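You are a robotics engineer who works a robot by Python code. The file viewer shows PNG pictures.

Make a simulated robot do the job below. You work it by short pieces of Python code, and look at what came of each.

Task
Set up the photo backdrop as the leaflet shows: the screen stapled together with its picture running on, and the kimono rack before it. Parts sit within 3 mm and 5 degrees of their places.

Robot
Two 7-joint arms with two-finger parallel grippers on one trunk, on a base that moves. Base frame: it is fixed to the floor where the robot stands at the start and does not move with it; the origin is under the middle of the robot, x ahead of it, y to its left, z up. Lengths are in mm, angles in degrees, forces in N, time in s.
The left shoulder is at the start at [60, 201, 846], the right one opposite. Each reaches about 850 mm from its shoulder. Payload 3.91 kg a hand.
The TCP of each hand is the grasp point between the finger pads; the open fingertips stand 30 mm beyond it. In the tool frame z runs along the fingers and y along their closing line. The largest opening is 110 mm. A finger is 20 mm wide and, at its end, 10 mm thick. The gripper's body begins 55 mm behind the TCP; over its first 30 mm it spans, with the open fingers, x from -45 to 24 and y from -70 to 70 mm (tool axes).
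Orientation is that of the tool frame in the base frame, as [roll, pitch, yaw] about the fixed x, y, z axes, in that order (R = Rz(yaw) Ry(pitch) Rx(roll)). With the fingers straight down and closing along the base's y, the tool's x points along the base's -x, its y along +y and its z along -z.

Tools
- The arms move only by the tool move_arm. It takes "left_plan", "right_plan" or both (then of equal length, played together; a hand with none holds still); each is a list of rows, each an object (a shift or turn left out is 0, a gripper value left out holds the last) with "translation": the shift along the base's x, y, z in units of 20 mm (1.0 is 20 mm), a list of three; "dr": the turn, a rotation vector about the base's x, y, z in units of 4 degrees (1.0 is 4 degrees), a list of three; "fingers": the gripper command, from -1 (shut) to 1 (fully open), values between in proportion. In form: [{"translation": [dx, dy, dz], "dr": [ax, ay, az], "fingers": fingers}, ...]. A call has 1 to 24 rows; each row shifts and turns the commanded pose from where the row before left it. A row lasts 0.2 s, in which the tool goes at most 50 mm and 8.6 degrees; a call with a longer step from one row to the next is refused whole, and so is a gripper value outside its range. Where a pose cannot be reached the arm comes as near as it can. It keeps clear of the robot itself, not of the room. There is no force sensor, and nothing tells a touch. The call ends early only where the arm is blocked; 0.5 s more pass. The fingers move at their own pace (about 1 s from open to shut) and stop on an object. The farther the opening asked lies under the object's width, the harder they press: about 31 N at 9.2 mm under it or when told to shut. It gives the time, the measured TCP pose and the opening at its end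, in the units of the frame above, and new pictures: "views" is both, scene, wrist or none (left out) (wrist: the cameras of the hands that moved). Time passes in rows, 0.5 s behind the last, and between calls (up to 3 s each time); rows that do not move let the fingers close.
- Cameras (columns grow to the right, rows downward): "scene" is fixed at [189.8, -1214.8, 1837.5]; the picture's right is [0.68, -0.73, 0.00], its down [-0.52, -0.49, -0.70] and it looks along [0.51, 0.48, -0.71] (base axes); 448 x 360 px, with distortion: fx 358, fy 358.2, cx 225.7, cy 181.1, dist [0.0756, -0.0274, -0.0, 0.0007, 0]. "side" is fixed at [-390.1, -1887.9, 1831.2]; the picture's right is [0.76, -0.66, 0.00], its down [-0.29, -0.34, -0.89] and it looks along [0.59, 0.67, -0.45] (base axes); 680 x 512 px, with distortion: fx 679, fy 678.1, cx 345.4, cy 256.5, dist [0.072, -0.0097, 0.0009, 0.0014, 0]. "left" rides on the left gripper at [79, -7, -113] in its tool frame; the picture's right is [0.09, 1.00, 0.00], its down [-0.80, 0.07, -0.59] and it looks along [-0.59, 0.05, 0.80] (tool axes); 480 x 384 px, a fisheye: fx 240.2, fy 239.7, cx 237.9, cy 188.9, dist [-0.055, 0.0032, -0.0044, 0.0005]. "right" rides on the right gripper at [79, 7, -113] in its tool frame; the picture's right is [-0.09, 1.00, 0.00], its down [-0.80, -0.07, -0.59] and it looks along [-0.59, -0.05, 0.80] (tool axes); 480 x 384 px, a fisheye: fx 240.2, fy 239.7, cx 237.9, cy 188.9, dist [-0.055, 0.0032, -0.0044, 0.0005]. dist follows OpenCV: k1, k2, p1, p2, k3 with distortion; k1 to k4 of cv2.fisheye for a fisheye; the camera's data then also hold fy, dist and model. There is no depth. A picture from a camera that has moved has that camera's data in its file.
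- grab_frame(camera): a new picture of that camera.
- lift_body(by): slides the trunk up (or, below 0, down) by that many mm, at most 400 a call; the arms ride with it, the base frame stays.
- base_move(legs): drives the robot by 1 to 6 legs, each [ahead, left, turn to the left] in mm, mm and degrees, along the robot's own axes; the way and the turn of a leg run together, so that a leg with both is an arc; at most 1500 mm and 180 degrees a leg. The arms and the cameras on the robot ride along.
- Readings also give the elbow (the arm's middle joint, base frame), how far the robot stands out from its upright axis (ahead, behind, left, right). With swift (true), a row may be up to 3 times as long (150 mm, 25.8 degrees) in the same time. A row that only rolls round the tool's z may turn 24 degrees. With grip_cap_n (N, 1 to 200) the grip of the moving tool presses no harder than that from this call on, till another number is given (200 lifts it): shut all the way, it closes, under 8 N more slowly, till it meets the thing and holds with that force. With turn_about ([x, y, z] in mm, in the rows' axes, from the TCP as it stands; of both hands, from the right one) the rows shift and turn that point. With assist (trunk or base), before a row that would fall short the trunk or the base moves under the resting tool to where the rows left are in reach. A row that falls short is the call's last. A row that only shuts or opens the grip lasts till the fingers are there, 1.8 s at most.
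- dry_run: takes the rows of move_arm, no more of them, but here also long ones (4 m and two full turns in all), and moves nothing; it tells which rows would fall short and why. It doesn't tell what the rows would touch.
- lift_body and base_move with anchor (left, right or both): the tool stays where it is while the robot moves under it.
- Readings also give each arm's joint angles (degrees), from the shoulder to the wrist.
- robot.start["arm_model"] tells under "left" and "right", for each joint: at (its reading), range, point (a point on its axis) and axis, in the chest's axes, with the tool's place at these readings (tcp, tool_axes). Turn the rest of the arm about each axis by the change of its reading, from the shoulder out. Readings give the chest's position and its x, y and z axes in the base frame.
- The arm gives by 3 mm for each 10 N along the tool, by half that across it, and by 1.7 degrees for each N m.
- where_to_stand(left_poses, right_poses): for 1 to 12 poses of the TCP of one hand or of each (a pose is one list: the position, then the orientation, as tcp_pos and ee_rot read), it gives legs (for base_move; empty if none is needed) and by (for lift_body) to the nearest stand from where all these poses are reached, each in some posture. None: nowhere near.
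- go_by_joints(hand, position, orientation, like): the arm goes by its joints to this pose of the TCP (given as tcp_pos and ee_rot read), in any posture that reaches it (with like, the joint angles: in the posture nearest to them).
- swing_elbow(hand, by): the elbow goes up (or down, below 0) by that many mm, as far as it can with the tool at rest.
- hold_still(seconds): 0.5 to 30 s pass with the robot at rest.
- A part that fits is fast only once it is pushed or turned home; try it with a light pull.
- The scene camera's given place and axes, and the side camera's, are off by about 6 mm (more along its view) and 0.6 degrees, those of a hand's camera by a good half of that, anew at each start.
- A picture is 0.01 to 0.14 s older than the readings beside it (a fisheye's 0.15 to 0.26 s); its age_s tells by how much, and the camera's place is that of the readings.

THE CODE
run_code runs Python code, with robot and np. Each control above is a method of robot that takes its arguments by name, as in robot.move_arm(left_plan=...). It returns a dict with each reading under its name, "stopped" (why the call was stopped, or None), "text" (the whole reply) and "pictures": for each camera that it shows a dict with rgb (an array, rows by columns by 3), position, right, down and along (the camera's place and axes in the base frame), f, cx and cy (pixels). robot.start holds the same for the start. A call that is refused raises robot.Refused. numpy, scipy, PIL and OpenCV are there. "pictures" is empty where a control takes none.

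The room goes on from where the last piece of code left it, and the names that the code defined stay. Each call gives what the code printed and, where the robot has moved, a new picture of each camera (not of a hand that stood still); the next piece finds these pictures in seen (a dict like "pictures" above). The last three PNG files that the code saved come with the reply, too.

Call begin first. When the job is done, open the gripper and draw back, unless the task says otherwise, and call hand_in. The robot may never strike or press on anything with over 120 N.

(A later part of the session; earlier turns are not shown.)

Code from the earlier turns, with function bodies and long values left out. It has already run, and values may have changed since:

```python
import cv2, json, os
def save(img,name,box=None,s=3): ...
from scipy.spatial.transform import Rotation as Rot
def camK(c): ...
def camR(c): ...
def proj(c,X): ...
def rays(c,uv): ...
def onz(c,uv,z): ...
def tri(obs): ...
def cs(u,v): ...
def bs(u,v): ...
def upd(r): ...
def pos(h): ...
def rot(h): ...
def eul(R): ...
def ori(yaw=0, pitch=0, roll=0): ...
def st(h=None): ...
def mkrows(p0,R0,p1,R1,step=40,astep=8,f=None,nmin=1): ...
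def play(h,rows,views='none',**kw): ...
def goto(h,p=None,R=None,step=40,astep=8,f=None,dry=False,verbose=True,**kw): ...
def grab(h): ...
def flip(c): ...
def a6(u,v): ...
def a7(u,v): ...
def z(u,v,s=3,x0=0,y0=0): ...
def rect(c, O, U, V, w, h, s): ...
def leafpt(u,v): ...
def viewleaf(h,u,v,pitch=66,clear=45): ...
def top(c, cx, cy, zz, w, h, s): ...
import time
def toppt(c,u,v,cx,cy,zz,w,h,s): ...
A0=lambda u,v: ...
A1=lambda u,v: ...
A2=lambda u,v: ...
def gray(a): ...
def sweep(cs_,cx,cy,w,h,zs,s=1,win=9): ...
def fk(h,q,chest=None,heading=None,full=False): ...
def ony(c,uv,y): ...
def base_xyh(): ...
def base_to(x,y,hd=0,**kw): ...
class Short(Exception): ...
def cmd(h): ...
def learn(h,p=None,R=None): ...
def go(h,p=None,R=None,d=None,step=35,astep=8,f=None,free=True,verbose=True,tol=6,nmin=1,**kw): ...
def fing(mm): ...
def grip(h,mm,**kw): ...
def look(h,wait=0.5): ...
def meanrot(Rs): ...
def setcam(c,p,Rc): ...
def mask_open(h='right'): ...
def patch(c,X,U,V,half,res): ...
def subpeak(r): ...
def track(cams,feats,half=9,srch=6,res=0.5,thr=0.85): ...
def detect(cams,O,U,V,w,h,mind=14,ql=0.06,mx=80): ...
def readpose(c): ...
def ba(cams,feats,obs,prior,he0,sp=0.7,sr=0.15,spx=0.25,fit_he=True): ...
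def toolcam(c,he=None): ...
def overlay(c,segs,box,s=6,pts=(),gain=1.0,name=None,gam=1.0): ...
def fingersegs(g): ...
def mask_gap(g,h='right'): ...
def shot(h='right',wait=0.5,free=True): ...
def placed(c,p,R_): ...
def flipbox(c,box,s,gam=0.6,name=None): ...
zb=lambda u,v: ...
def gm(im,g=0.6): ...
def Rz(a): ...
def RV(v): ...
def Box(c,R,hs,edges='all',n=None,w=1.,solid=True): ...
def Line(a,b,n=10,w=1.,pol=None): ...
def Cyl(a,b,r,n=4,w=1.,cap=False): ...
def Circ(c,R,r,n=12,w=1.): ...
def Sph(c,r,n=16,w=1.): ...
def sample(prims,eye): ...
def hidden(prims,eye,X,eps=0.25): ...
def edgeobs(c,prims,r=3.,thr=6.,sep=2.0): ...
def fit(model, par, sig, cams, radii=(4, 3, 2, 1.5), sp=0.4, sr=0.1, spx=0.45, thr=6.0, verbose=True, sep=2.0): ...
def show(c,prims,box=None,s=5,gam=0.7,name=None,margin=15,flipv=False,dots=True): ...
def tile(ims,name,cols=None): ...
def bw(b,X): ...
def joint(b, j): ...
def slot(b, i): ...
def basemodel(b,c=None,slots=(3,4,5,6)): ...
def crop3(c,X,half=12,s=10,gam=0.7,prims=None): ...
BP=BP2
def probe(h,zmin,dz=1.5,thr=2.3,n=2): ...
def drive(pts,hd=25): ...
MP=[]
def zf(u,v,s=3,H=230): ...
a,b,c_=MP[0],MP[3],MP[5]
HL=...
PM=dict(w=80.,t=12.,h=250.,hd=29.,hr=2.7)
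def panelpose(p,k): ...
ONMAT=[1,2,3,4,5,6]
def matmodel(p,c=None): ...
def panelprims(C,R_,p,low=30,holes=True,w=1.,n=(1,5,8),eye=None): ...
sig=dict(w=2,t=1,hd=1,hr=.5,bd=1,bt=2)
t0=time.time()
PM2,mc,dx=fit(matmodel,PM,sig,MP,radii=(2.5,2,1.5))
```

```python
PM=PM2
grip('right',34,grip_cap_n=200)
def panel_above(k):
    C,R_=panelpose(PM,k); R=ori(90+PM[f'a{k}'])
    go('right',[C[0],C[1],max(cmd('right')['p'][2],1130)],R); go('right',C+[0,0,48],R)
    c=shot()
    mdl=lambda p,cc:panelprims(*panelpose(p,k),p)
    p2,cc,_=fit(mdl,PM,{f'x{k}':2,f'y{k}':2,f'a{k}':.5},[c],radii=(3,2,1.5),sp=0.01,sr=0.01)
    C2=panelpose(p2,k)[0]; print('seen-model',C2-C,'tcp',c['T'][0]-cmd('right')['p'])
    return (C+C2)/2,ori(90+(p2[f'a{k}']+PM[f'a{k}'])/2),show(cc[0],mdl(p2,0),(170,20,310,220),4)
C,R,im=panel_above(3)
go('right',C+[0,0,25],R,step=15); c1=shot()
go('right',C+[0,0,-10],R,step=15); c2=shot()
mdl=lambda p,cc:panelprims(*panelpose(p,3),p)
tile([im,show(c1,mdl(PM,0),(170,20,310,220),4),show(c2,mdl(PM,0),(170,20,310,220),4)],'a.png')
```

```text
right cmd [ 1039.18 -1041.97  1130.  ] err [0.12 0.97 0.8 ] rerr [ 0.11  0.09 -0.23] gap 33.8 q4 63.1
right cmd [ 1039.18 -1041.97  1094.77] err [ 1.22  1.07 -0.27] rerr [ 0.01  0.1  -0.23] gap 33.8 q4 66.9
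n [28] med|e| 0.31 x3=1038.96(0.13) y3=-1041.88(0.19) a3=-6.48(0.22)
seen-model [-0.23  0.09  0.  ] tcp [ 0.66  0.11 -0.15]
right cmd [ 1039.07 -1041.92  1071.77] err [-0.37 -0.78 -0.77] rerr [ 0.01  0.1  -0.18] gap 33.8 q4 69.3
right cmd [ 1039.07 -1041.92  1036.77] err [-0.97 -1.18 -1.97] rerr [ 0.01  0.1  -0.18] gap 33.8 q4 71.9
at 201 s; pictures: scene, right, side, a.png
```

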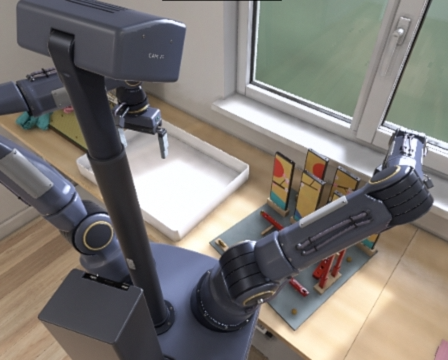

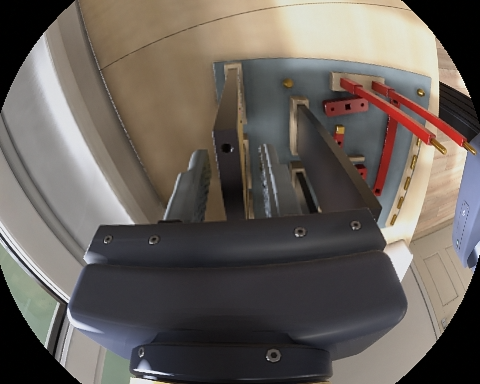

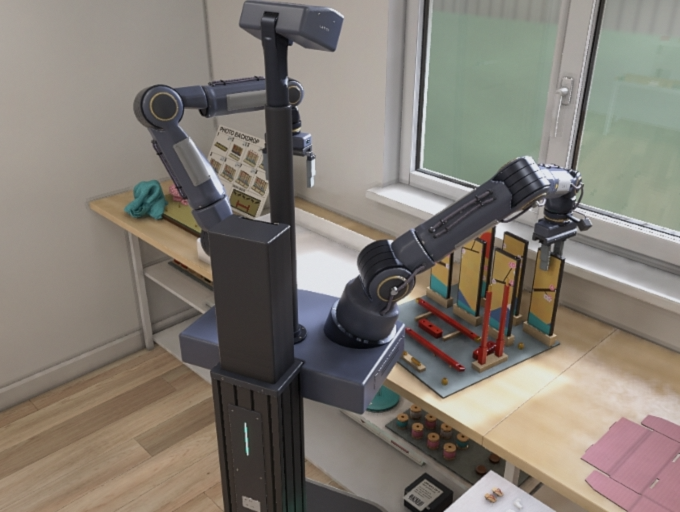

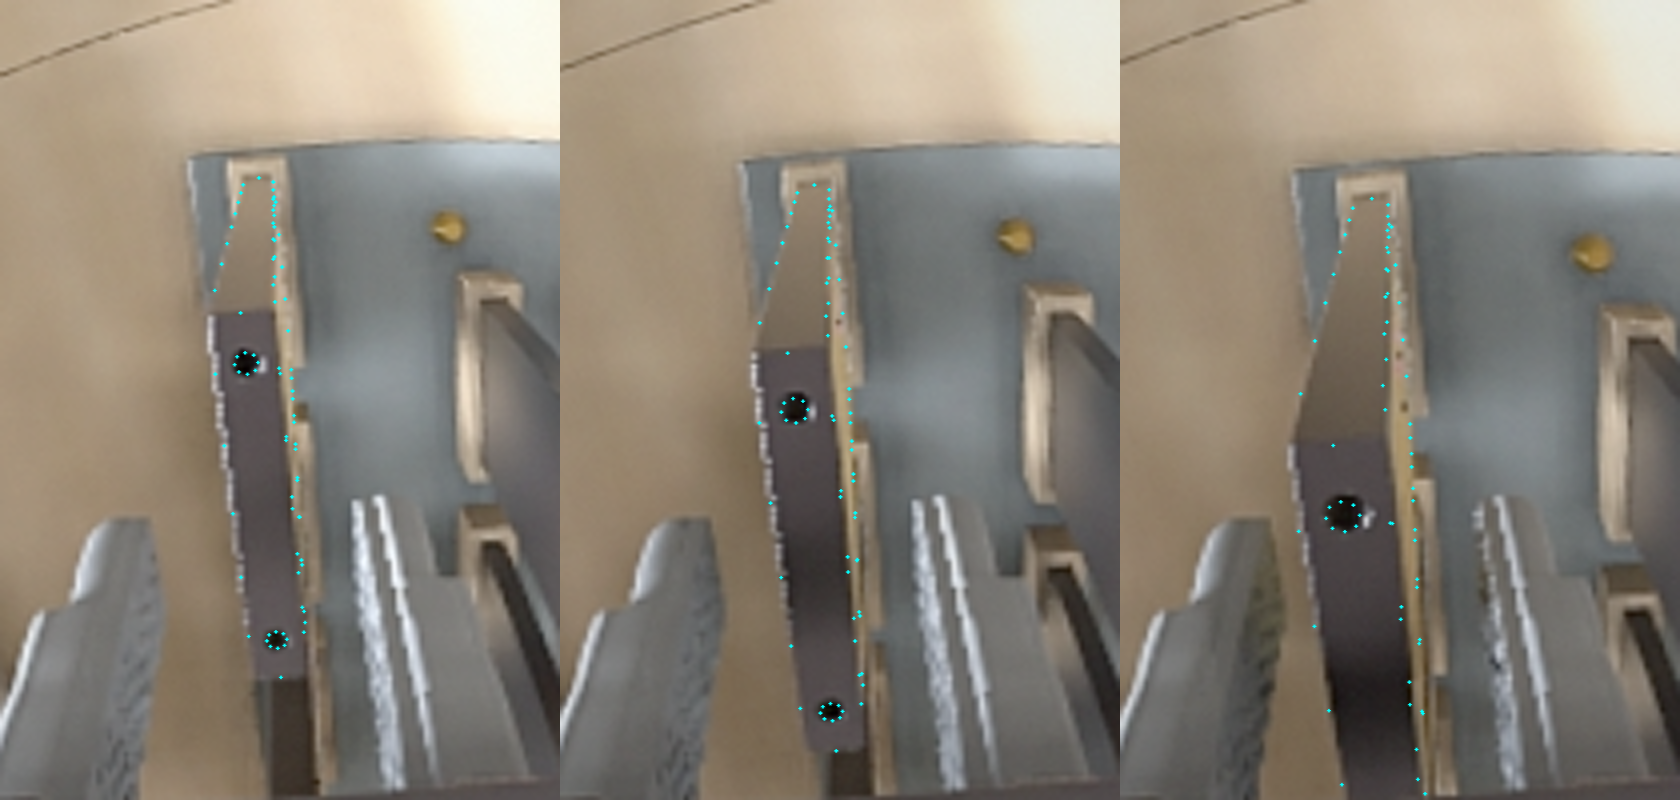

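```python
print(grip('right',0)); c3=shot(free=False); print(c3['T'][0]-cmd('right')['p'])
go('right',d=[0,0,15],step=5,free=False); c4=shot(free=False)
go('right',d=[0,0,45],step=10); c5=shot()
tile([overlay(c,[],(170,20,310,220),4,gam=0.7) for c in (c3,c4,c5)],'a.png')
```

```text
11.4
[-0.32 -1.05 -0.74]
right cmd [ 1038.91 -1042.19  1051.44] err [ 0.59 -0.91  0.26] rerr [ 0.01  0.08 -0.15] gap 11.4 q4 70.8
right cmd [ 1038.91 -1042.19  1096.44] err [-0.91  0.19  0.86] rerr [ 0.01  0.08 -0.15] gap 11.4 q4 67.0
at 206 s; pictures: scene, right, side, a.png
```

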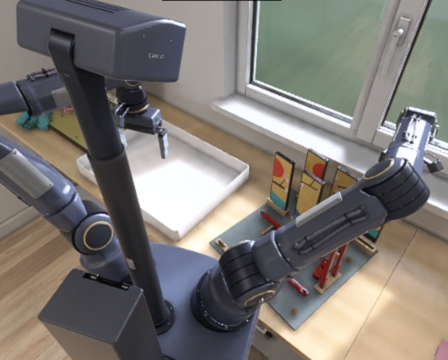

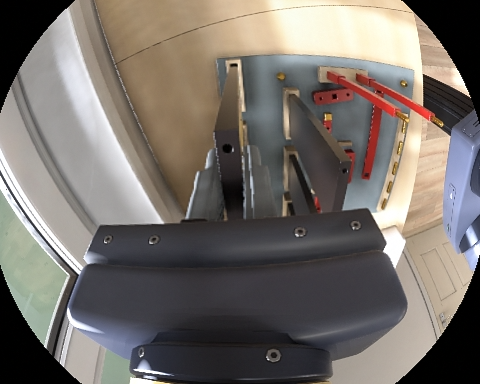

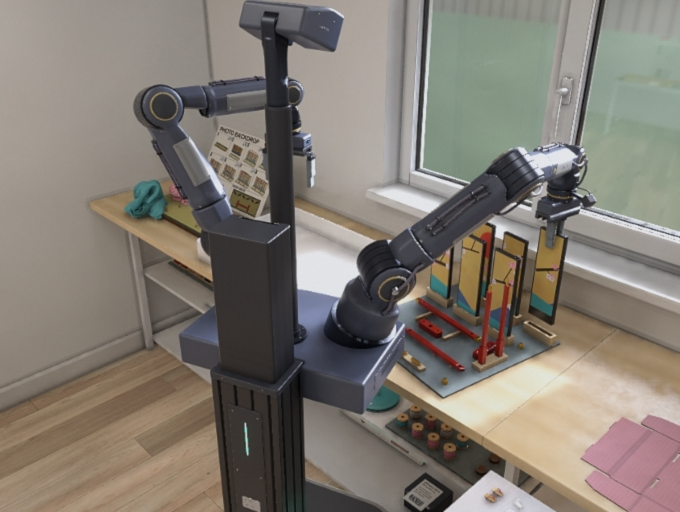

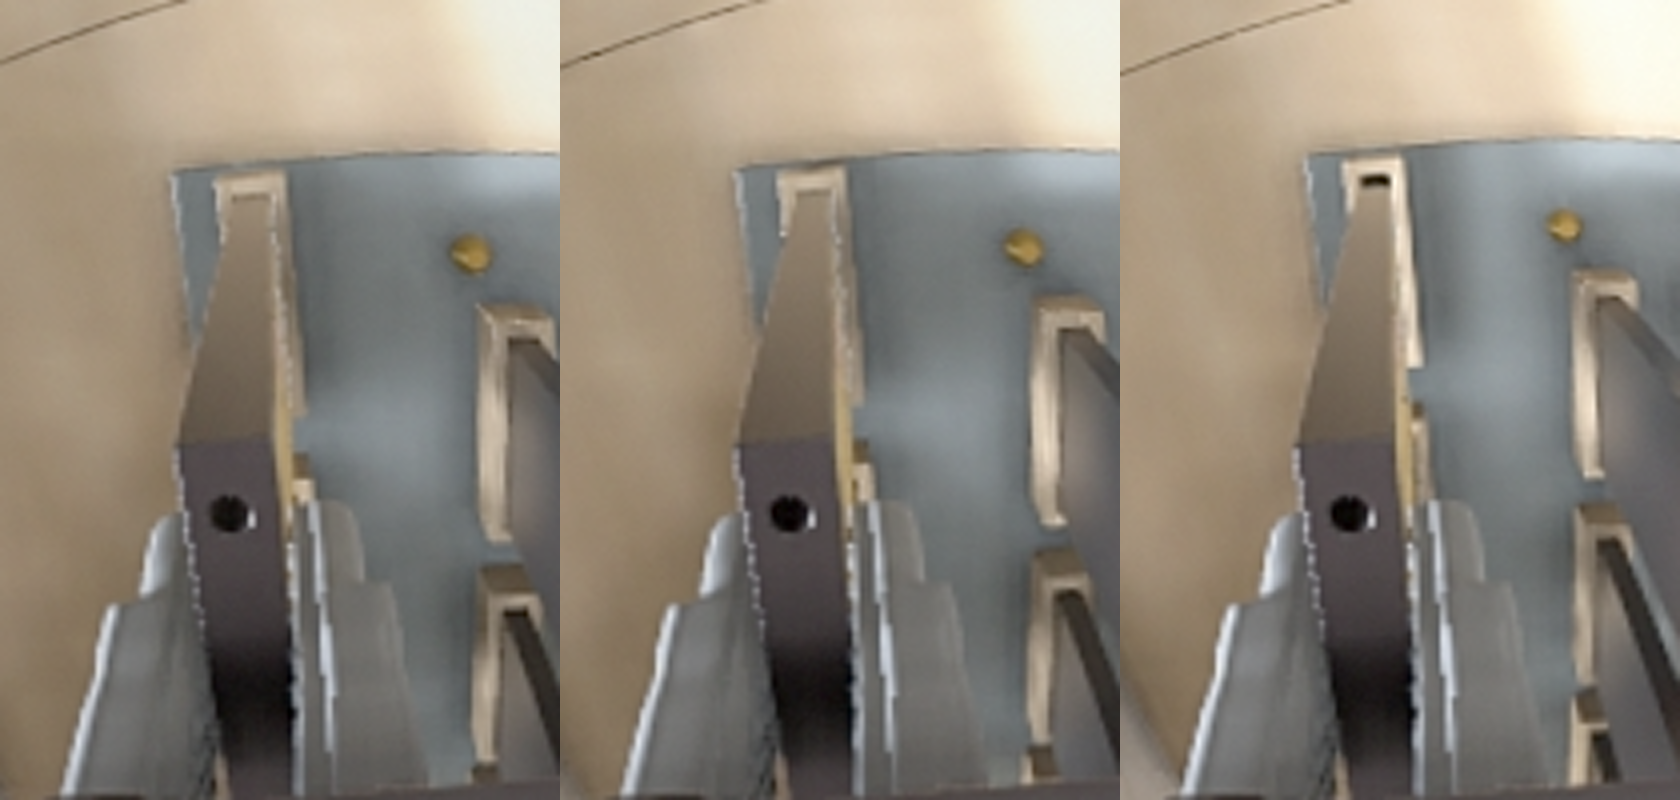

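```python
sd3=seen['side']; C=pos('right')+[0,0,10]; R_=Rz(-6.5)
overlay(sd3,[(C+R_@[-6,40,0],C+R_@[-6,-40,0]),(C+R_@[-6,40,-260],C+R_@[-6,-40,-260])]+[(panelpose(PM,2)[0]+R_@[-6,40,0],panelpose(PM,2)[0]+R_@[-6,-40,0])],(420,200,590,360),7,name='a.png')
ONMAT.remove(3)
go('right',[1005,-1045,1100],step=15); go('right',[1005,-1045,1320],step=30)
go('right',[760,-900,1320],ori(90),step=35); go('right',[740,-880,1240]); st('right')
```

```text
right cmd [ 1005. -1045.  1100.] err [ 1.  -1.4 -0.3] rerr [ 0.01  0.06 -0.12] gap 11.4 q4 76.0
right cmd [ 1005. -1045.  1320.] err [ 1.9 -0.5  0.7] rerr [ 0.01  0.05 -0.1 ] gap 11.4 q4 33.0
right cmd [ 760. -900. 1320.] err [-1.5 -1.8 -0.3] rerr [-0.1 -0.1 -0.1] gap 11.4 q4 91.0
right cmd [ 740. -880. 1240.] err [-0.1 -0.8  0.4] rerr [-0.09 -0.09 -0.09] gap 11.4 q4 108.0
right pos [ 739.9 -880.8 1240.4] rot [-179.9, -0.1, -90.1] gap 11.4 q [26.1, -16.2, 36.7, 108.0, -10.4, 88.4, -55.1] elb [481.1, -1055.8, 1453.4]
base [392.0, -803.5, 24.9] chest [390.5, -798.6, 1134.0] out [345.0, 287.0, 408.0, 334.0] t 212.9
at 213 s; pictures: scene, right, side, a.png
```

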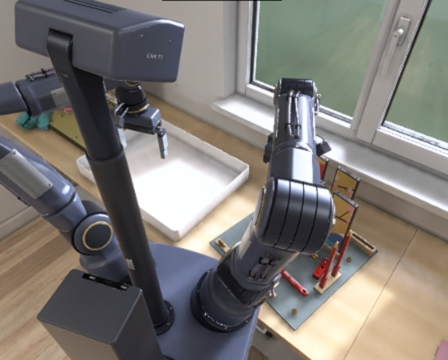

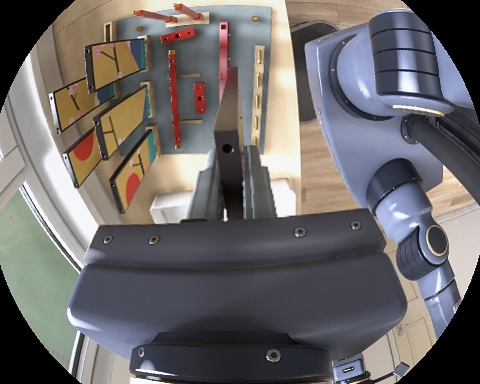

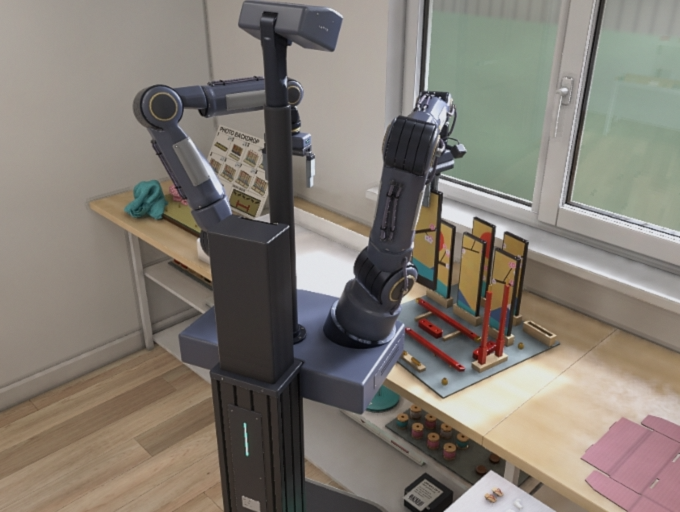

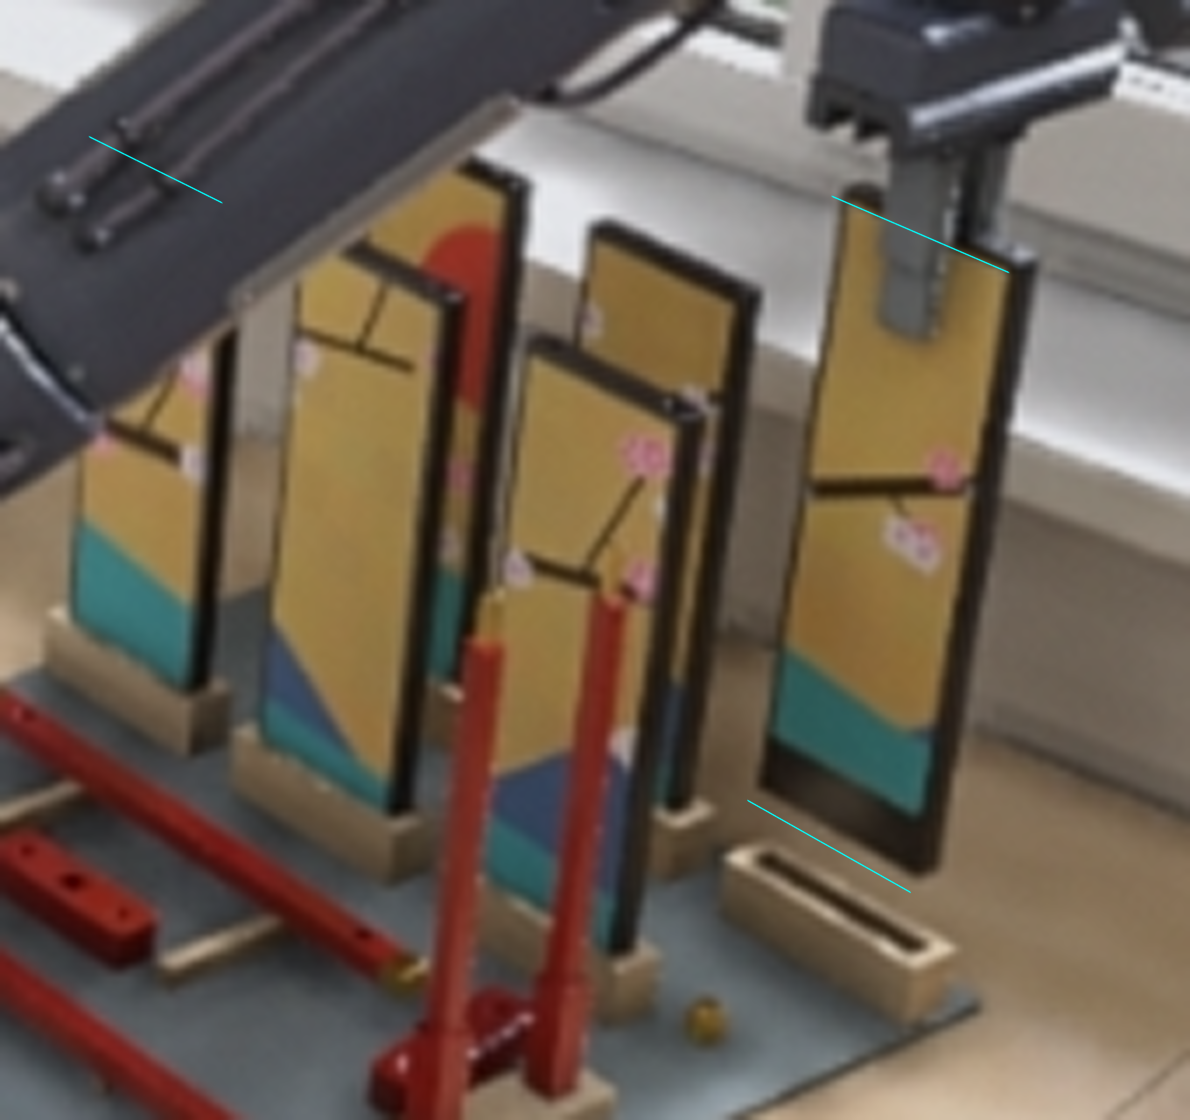

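```python
PM['h']=255.
def to_asm(): 
    b=base_xyh(); drive([(255,b[1]),(255,150),(281,250)])
def to_mat(): drive([(255,150),(255,-800),(390,-800)])
to_asm(); st('right')
go('right',[730,-80,1180],ori(90)); H1=shot()
go('right',[740,300,1110],ori(73.5)); H2=shot()
RPT=np.array([[0,-1,0],[-1,0,0],[0,0,-1.]])  # panel axes in the tool frame (columns)
IH=dict(x=0.,y=0.,z=-10.,rx=0.,ry=0.,rz=0.)
def held(ih): return np.array([ih['x'],ih['y'],ih['z']]),RV([ih['rx'],ih['ry'],ih['rz']])@RPT
def heldmodel(ih,c=None):
    C,R_=held(ih); p=dict(PM,**{k:ih[k] for k in('w','t','h') if k in ih})
    pr=[Box(C+R_@[0,0,-p['h']/2],R_,[p['t']/2,p['w']/2,p['h']/2],n=(3,8,30)),Circ(C+R_@[0,-p['hd'],0],R_,2.3,n=12)]
    return pr
def tcam(c):
    d=toolcam(c); d.pop('T',None); m=np.ones((384,480),np.uint8); m[205:]=0; d['mask']=m; return d
tile([show(tcam(c),heldmodel(IH),(200,55,265,165),9,dots=d) for c in (H1,H2) for d in (0,1)],'a.png')
```

```text
base [286.5 241.4  24.9] chest [290.2, 242.1, 1134.2]
right pos [ 641.9  160.  1239.4] rot [-179.9, -0.2, -90.4] gap 11.4 q [26.1, -16.1, 36.7, 107.8, -10.5, 88.5, -55.1] elb [384.6, -15.5, 1453.2]
base [286.5, 241.4, 24.9] chest [290.2, 242.1, 1134.2] out [345.0, 287.0, 408.0, 334.0] t 219.8
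right cmd [ 730.  -80. 1180.] err [-1.8 -1.2  0.3] rerr [-0.1 -0.   0.2] gap 11.4 q4 98.6
right cmd [ 740.  300. 1110.] err [-1.  -0.9  0.2] rerr [ 0.14 -0.25  0.1 ] gap 11.4 q4 100.3
at 227 s; pictures: scene, right, left, side
```

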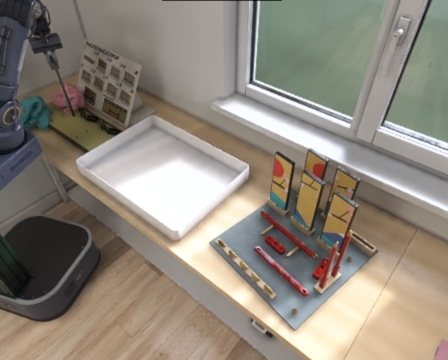

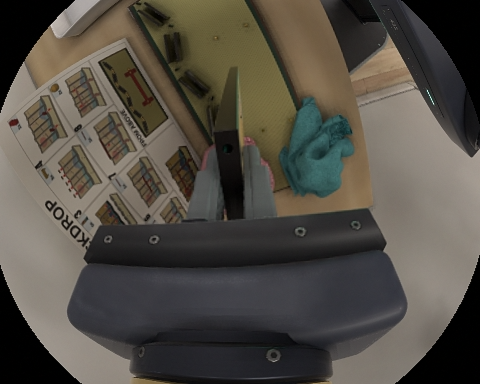

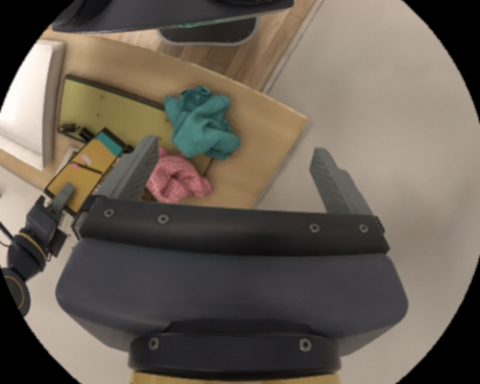

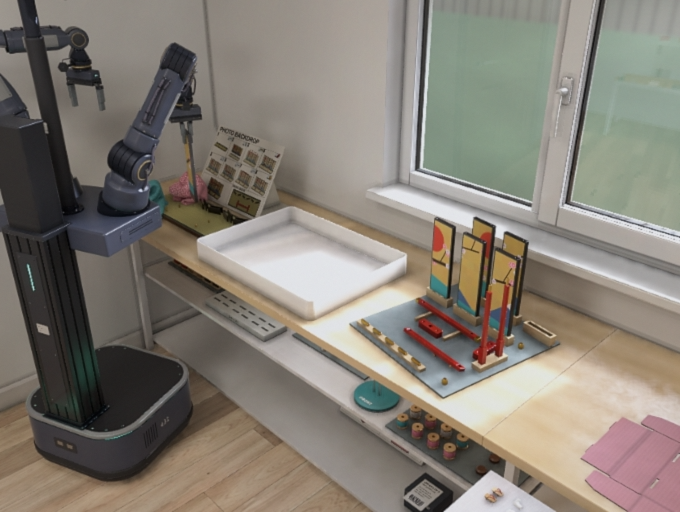

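View /workdir/runs/start0/a.png

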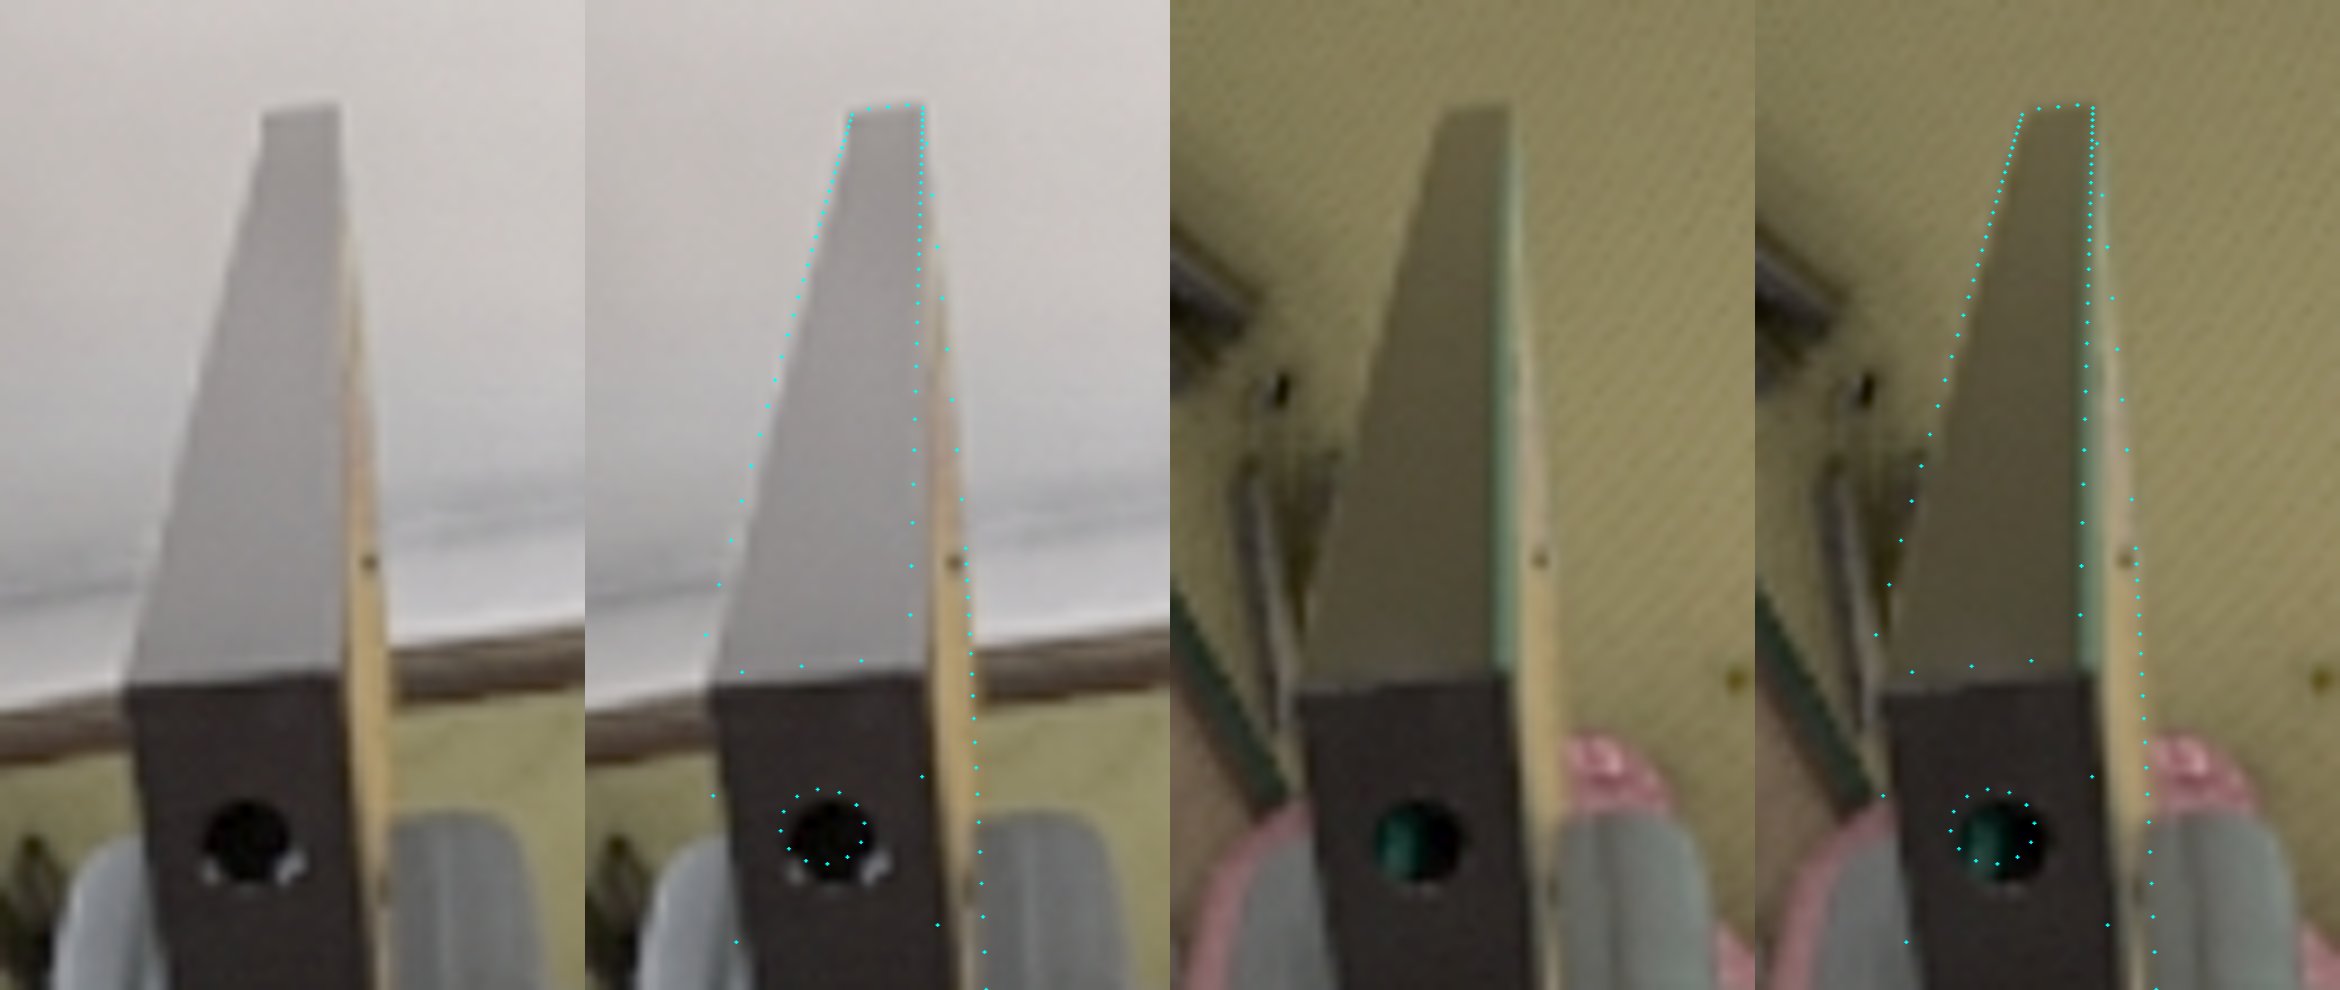

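```python
PM['t']=11.8; PM['w']=79.6
ih,_,_=fit(heldmodel,dict(IH,t=11.8),dict(x=1,y=1,z=.6,rx=.3,ry=.5,rz=.15,t=.3),[tcam(H1),tcam(H2)],radii=(2.5,1.5,1.5),thr=3,sep=1.5)
C,R_=held(ih); print('top',C,'bottom',C+R_@[0,0,-255])
PLACED={}
def clothmask(c):
    hsv=cv2.cvtColor(np.ascontiguousarray(c['rgb']),cv2.COLOR_RGB2HSV).astype(int); Hh,Sa,V=hsv[...,0],hsv[...,1],hsv[...,2]
    pink=((Hh>165)|(Hh<3))&(Sa>60)&(V>45); teal=(Hh>84)&(Hh<105)&(Sa>80)&(V>40)
    m=cv2.morphologyEx((pink|teal).astype(np.uint8),cv2.MORPH_OPEN,np.ones((4,4))); return 1-cv2.dilate(m,np.ones((5,5)))
def occl(c,C,R_,hs,grow=2):
    pts=[C+R_@(np.array(hs)*[a,b,d]) for a in(-1,1) for b in(-1,1) for d in np.linspace(-1,1,9)]
    m=np.zeros((384,480),np.uint8); cv2.fillConvexPoly(m,cv2.convexHull(np.round(proj(c,pts)).astype(np.int32)),1)
    return 1-cv2.dilate(m,np.ones((2*grow+1,2*grow+1)))
def slotpose(i):
    C,a=slot(BP,i); return C,Rz(a)
def asm_occluders():
    pr=[]
    for i in PLACED:
        C,R_=slotpose(i); pr.append(Box(C+[0,0,PM['h']/2],R_,[6.8,41,PM['h']/2+1],w=0))
    return pr
def basemodel2(b,c=None):
    pr=basemodel(b)
    pr.append(Line(bw(b,[-95,b['ye'],0]),bw(b,[-50,b['ye'],0]),6,w=0.3))
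    return pr+asm_occluders()
def localize(c,heldbox=None,sp=0.7,sr=0.09,radii=(2.5,1.5,1.2),verbose=True):
    c=dict(c); c['mask']=c['mask']*clothmask(c)
    if heldbox is not None: c['mask']=c['mask']*occl(toolcam(c),*heldbox)
    _,cc,dx=fit(basemodel2,BP,{},[c],radii=radii,sp=sp,sr=sr,verbose=verbose,thr=4)
    if verbose: print('  pose corr',dx[0])
    return cc[0]
def hbox(ih):
    C,R_=held(ih); return C+R_@[0,0,-PM['h']/2],R_,[6,40,PM['h']/2]
def panel_err(c,ih,i):
    p,R=c['T']; C,R_=held(ih); Rw=R.as_matrix()@R_; top_=p+R.apply(C); bot=top_+Rw@[0,0,-PM['h']]
    Cs,Rs=slotpose(i); return Rs.T@(bot-Cs),Rot.from_matrix(Rs.T@Rw).as_rotvec(degrees=True),Rs.T@(top_-Cs)
def panel_target(ih,i,off):
    Cs,Rs=slotpose(i); C,R_=held(ih); Rt=Rs@R_.T
    return Cs+Rs@np.array(off,float)+[0,0,PM['h']]-Rt@C,Rot.from_matrix(Rt)
cl=localize(H2,hbox(ih))
p,R=panel_target(ih,3,[0,0,45]); go('right',p,R,step=20)
p,R=panel_target(ih,3,[0,0,33]); go('right',p,R,step=10)
c=localize(shot(),hbox(ih)); print(panel_err(c,ih,3))
tile([show(c,basemodel2(BP),(170,0,310,130),6,dots=d) for d in (0,1)],'a.png')
```

```text
n [97, 97] med|e| 0.28 x=-0.87(0.26) y=0.33(0.08) z=-10.02(0.54) rx=0.06(0.03) ry=0.10(0.08) rz=0.27(0.09) t=11.35(0.11)
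top [ -0.87   0.33 -10.02] bottom [ -0.43   0.07 244.98]
n [140] med|e| 0.14 
  pose corr [ 0.16 -0.23  0.25 -0.03 -0.04  0.01]
right cmd [ 804.33  349.4  1085.33] err [ 0.07  1.4  -0.93] rerr [-0.23 -0.1  -0.21] gap 11.4 q4 83.7
right cmd [ 804.33  349.4  1073.33] err [0.87 1.3  0.67] rerr [-0.23 -0.1  -0.21] gap 11.4 q4 84.8
n [81] med|e| 0.18 
  pose corr [-0.22 -0.56 -0.07 -0.04  0.01 -0.02]
(array([ 1.12, -0.26, 33.26]), array([-0.18, -0.11, -0.19]), array([  0.61,   0.54, 288.26]))
at 229 s; pictures: scene, right, side, a.png
```

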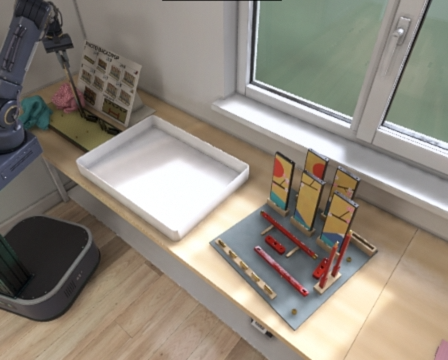

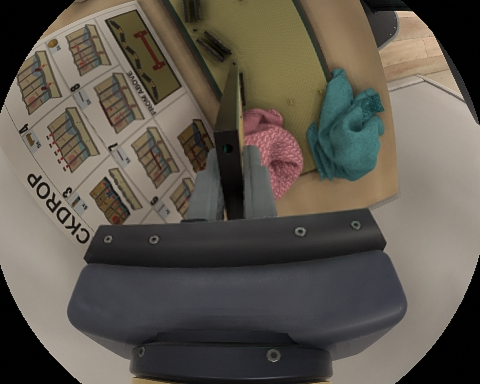

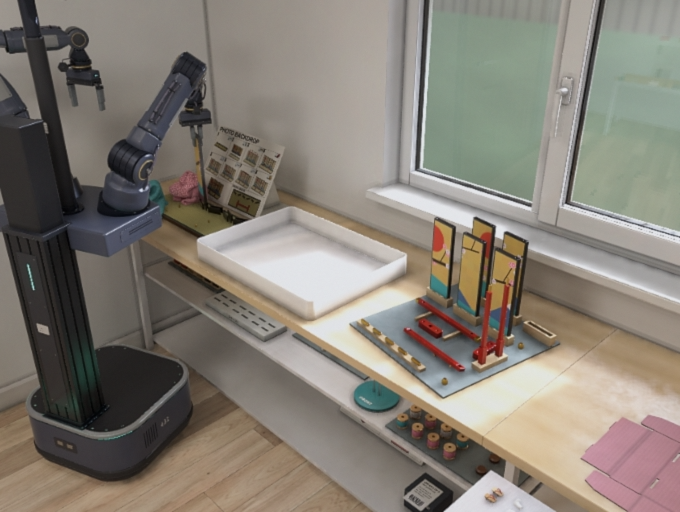

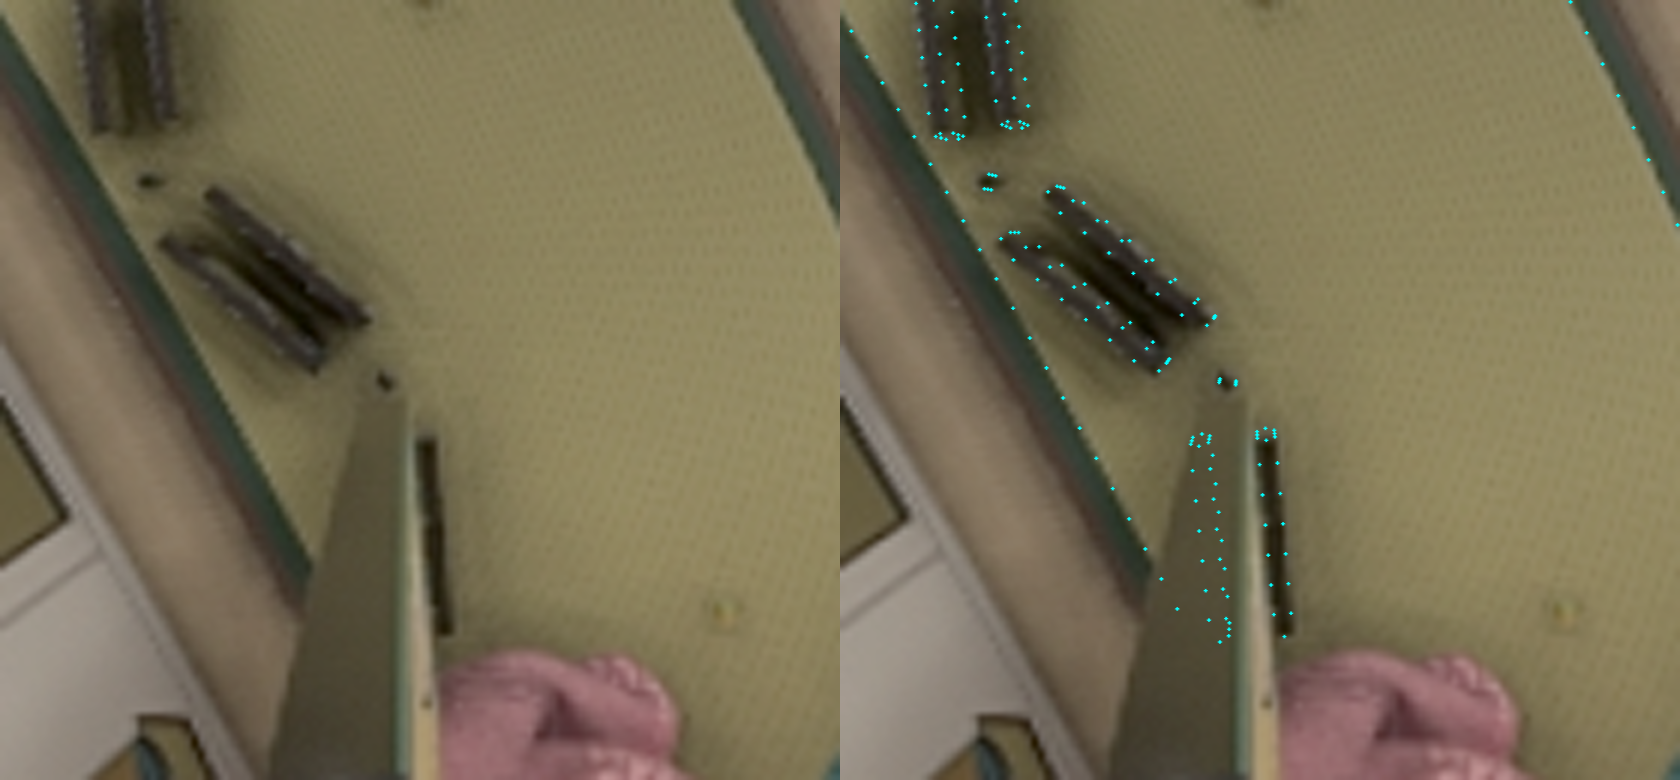

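```python
ih['rz']=0.1
def servo_panel(ih,i,zz,off=(0,0),tol=0.3,nmax=5,c=None,verbose=True):
    Cs,Rs=slotpose(i)
    for it in range(nmax):
        if c is None: c=localize(shot(free=False),hbox(ih),verbose=False)
        eb,er,et=panel_err(c,ih,i); eb=eb-[off[0],off[1],zz]
        if verbose: print('  bottom',eb,'rot',er)
        if np.abs(eb[:2]).max()<tol and abs(eb[2])<1.5 and np.abs(er).max()<0.25: return c
        if it==nmax-1: return c
        dr=-er*np.where(np.abs(er)>0.12,0.8,0); dR=Rot.from_rotvec(Rs@dr,degrees=True)
        lever=c['T'][1].apply(held(ih)[0]+held(ih)[1]@[0,0,-PM['h']])
        d=-Rs@(eb*[.85,.85,1])-(dR.apply(lever)-lever)
        go('right',d=d,R=dR*cmd('right')['R'],free=False,verbose=False); c=None
def descend(h,dist,dz=1.5,thr=2.2,verbose=True):
    # go down until the reading stops following; returns (contact?, log)
    z0=pos(h)[2]; c0=cmd(h)['p'][2]; log=[]; n=int(np.ceil(dist/dz)); frozen=0
    for k in range(n):
        pz=pos(h)[2]; go(h,d=[0,0,-dist/n],free=False,verbose=False); e=pos(h)[2]-cmd(h)['p'][2]
        log.append('%.1f/%.1f'%(cmd(h)['p'][2],pos(h)[2]))
        frozen=frozen+1 if abs(pos(h)[2]-pz)<0.25 else 0
        if (e>thr and frozen>=1) or e>thr+1.8:
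            if verbose: print('contact',' '.join(log))
            return True
    if verbose: print('free',' '.join(log))
    return False
c=servo_panel(ih,3,28,c=c)
hit=descend('right',10)
c=localize(shot(free=False),hbox(ih)); print(panel_err(c,ih,3))
tile([show(c,basemodel2(BP),(170,0,310,130),6,dots=d) for d in (0,1)],'a.png')
```

```text
bottom [ 1.12 -0.25  5.26] rot [-0.18 -0.11 -0.02]
  bottom [-1.35 -0.03 -0.21] rot [-0.    0.31 -0.04]
  bottom [1.   0.71 0.04] rot [ 0.21 -0.36 -0.01]
  bottom [ 0.28 -0.98 -0.19] rot [-0.37 -0.02 -0.02]
  bottom [-0.28  1.42  0.05] rot [ 0.31  0.24 -0.02]
free 1067.1/1068.5 1065.7/1066.0 1064.3/1064.9 1062.9/1062.7 1061.4/1062.6 1060.0/1061.0 1058.6/1058.2
n [78] med|e| 0.14 
  pose corr [ 0.41 -0.21 -0.28 -0.01 -0.05  0.02]
(array([-0.35,  0.3 , 18.48]), array([ 0.2 ,  0.12, -0.04]), array([  0.21,  -0.58, 273.47]))
at 238 s; pictures: scene, right, side, a.png
```

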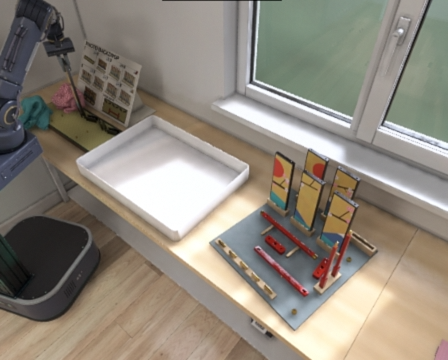

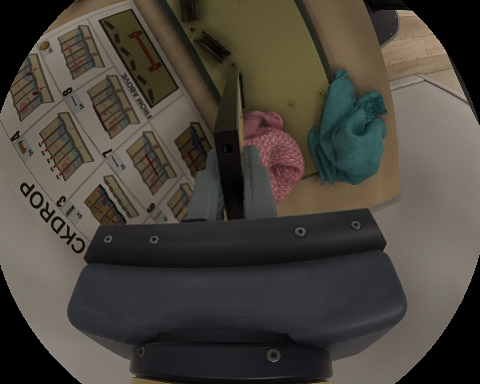

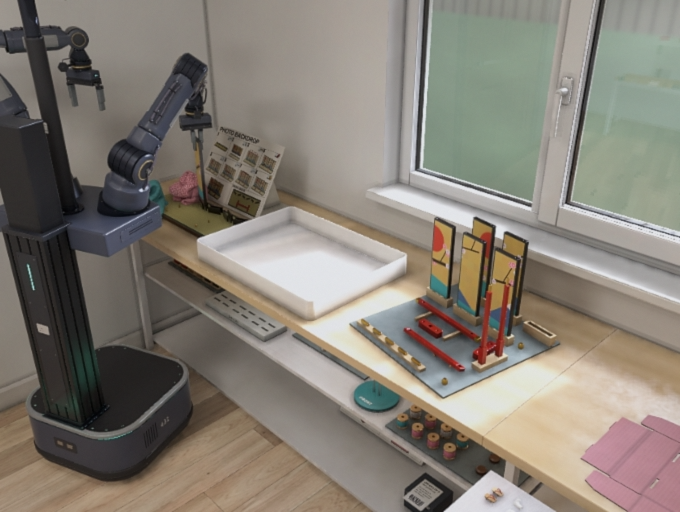

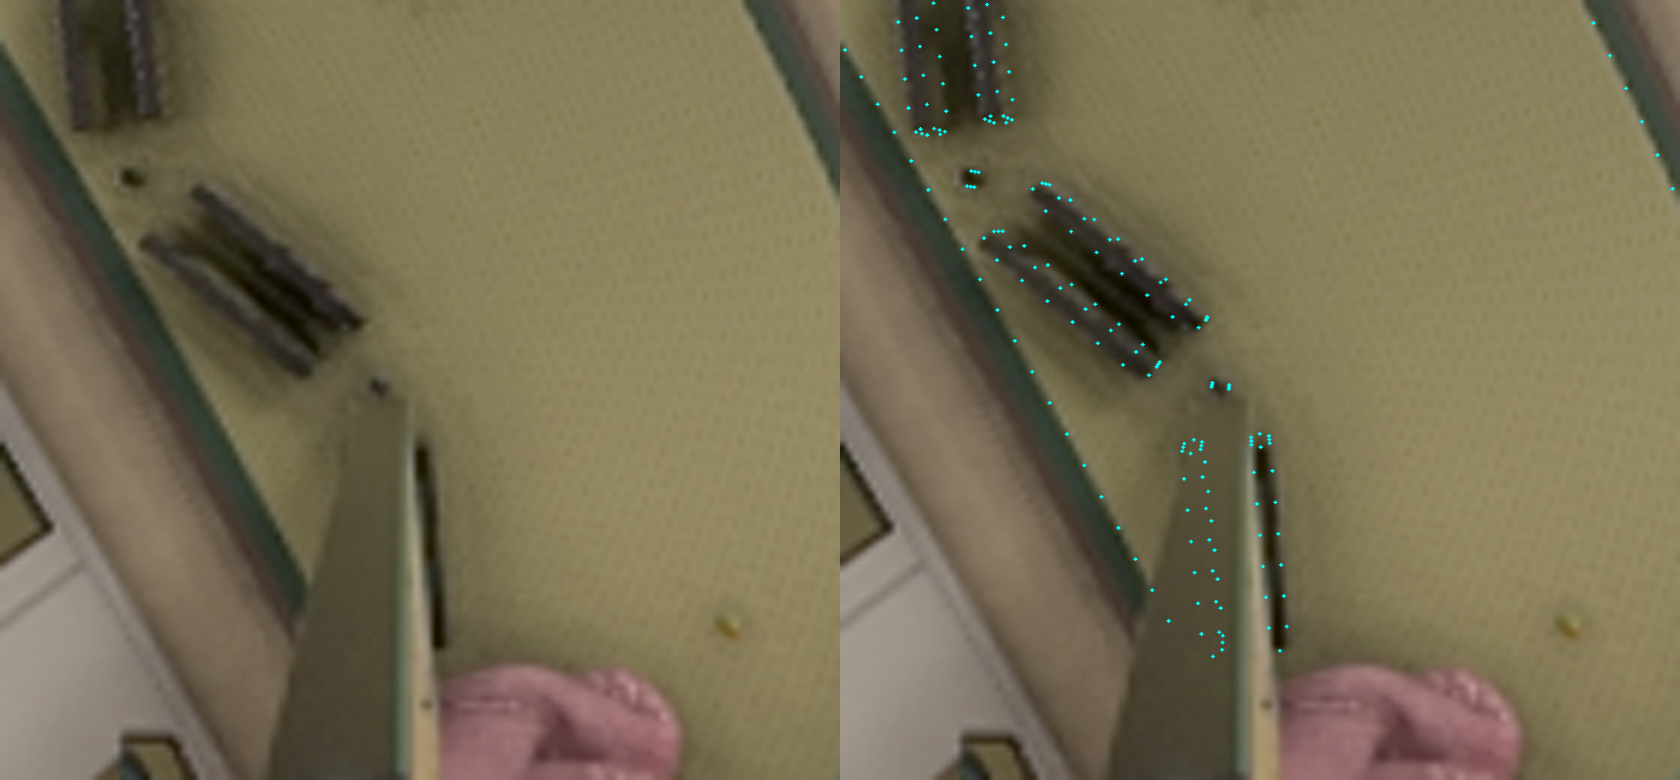

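```python
hit=descend('right',24,dz=2)
c=localize(shot(free=False),hbox(ih)); print(panel_err(c,ih,3), c['T'][0]-cmd('right')['p'])
tile([show(c,basemodel2(BP),(170,0,310,170),5,dots=d) for d in (0,1)],'a.png')
```

```text
contact 1056.6/1057.5 1054.6/1054.8 1052.6/1053.7 1050.6/1051.5 1048.6/1050.2 1046.6/1046.8 1044.6/1045.2 1042.6/1045.0
n [76] med|e| 0.15 
  pose corr [-0.21 -0.89 -0.38 -0.06 -0.01  0.  ]
(array([-0.28,  0.58,  4.04]), array([ 0.09,  0.07, -0.12]), array([  0.05,   0.17, 259.04])) [0.71 0.32 1.8 ]
at 242 s; pictures: scene, right, side, a.png
```

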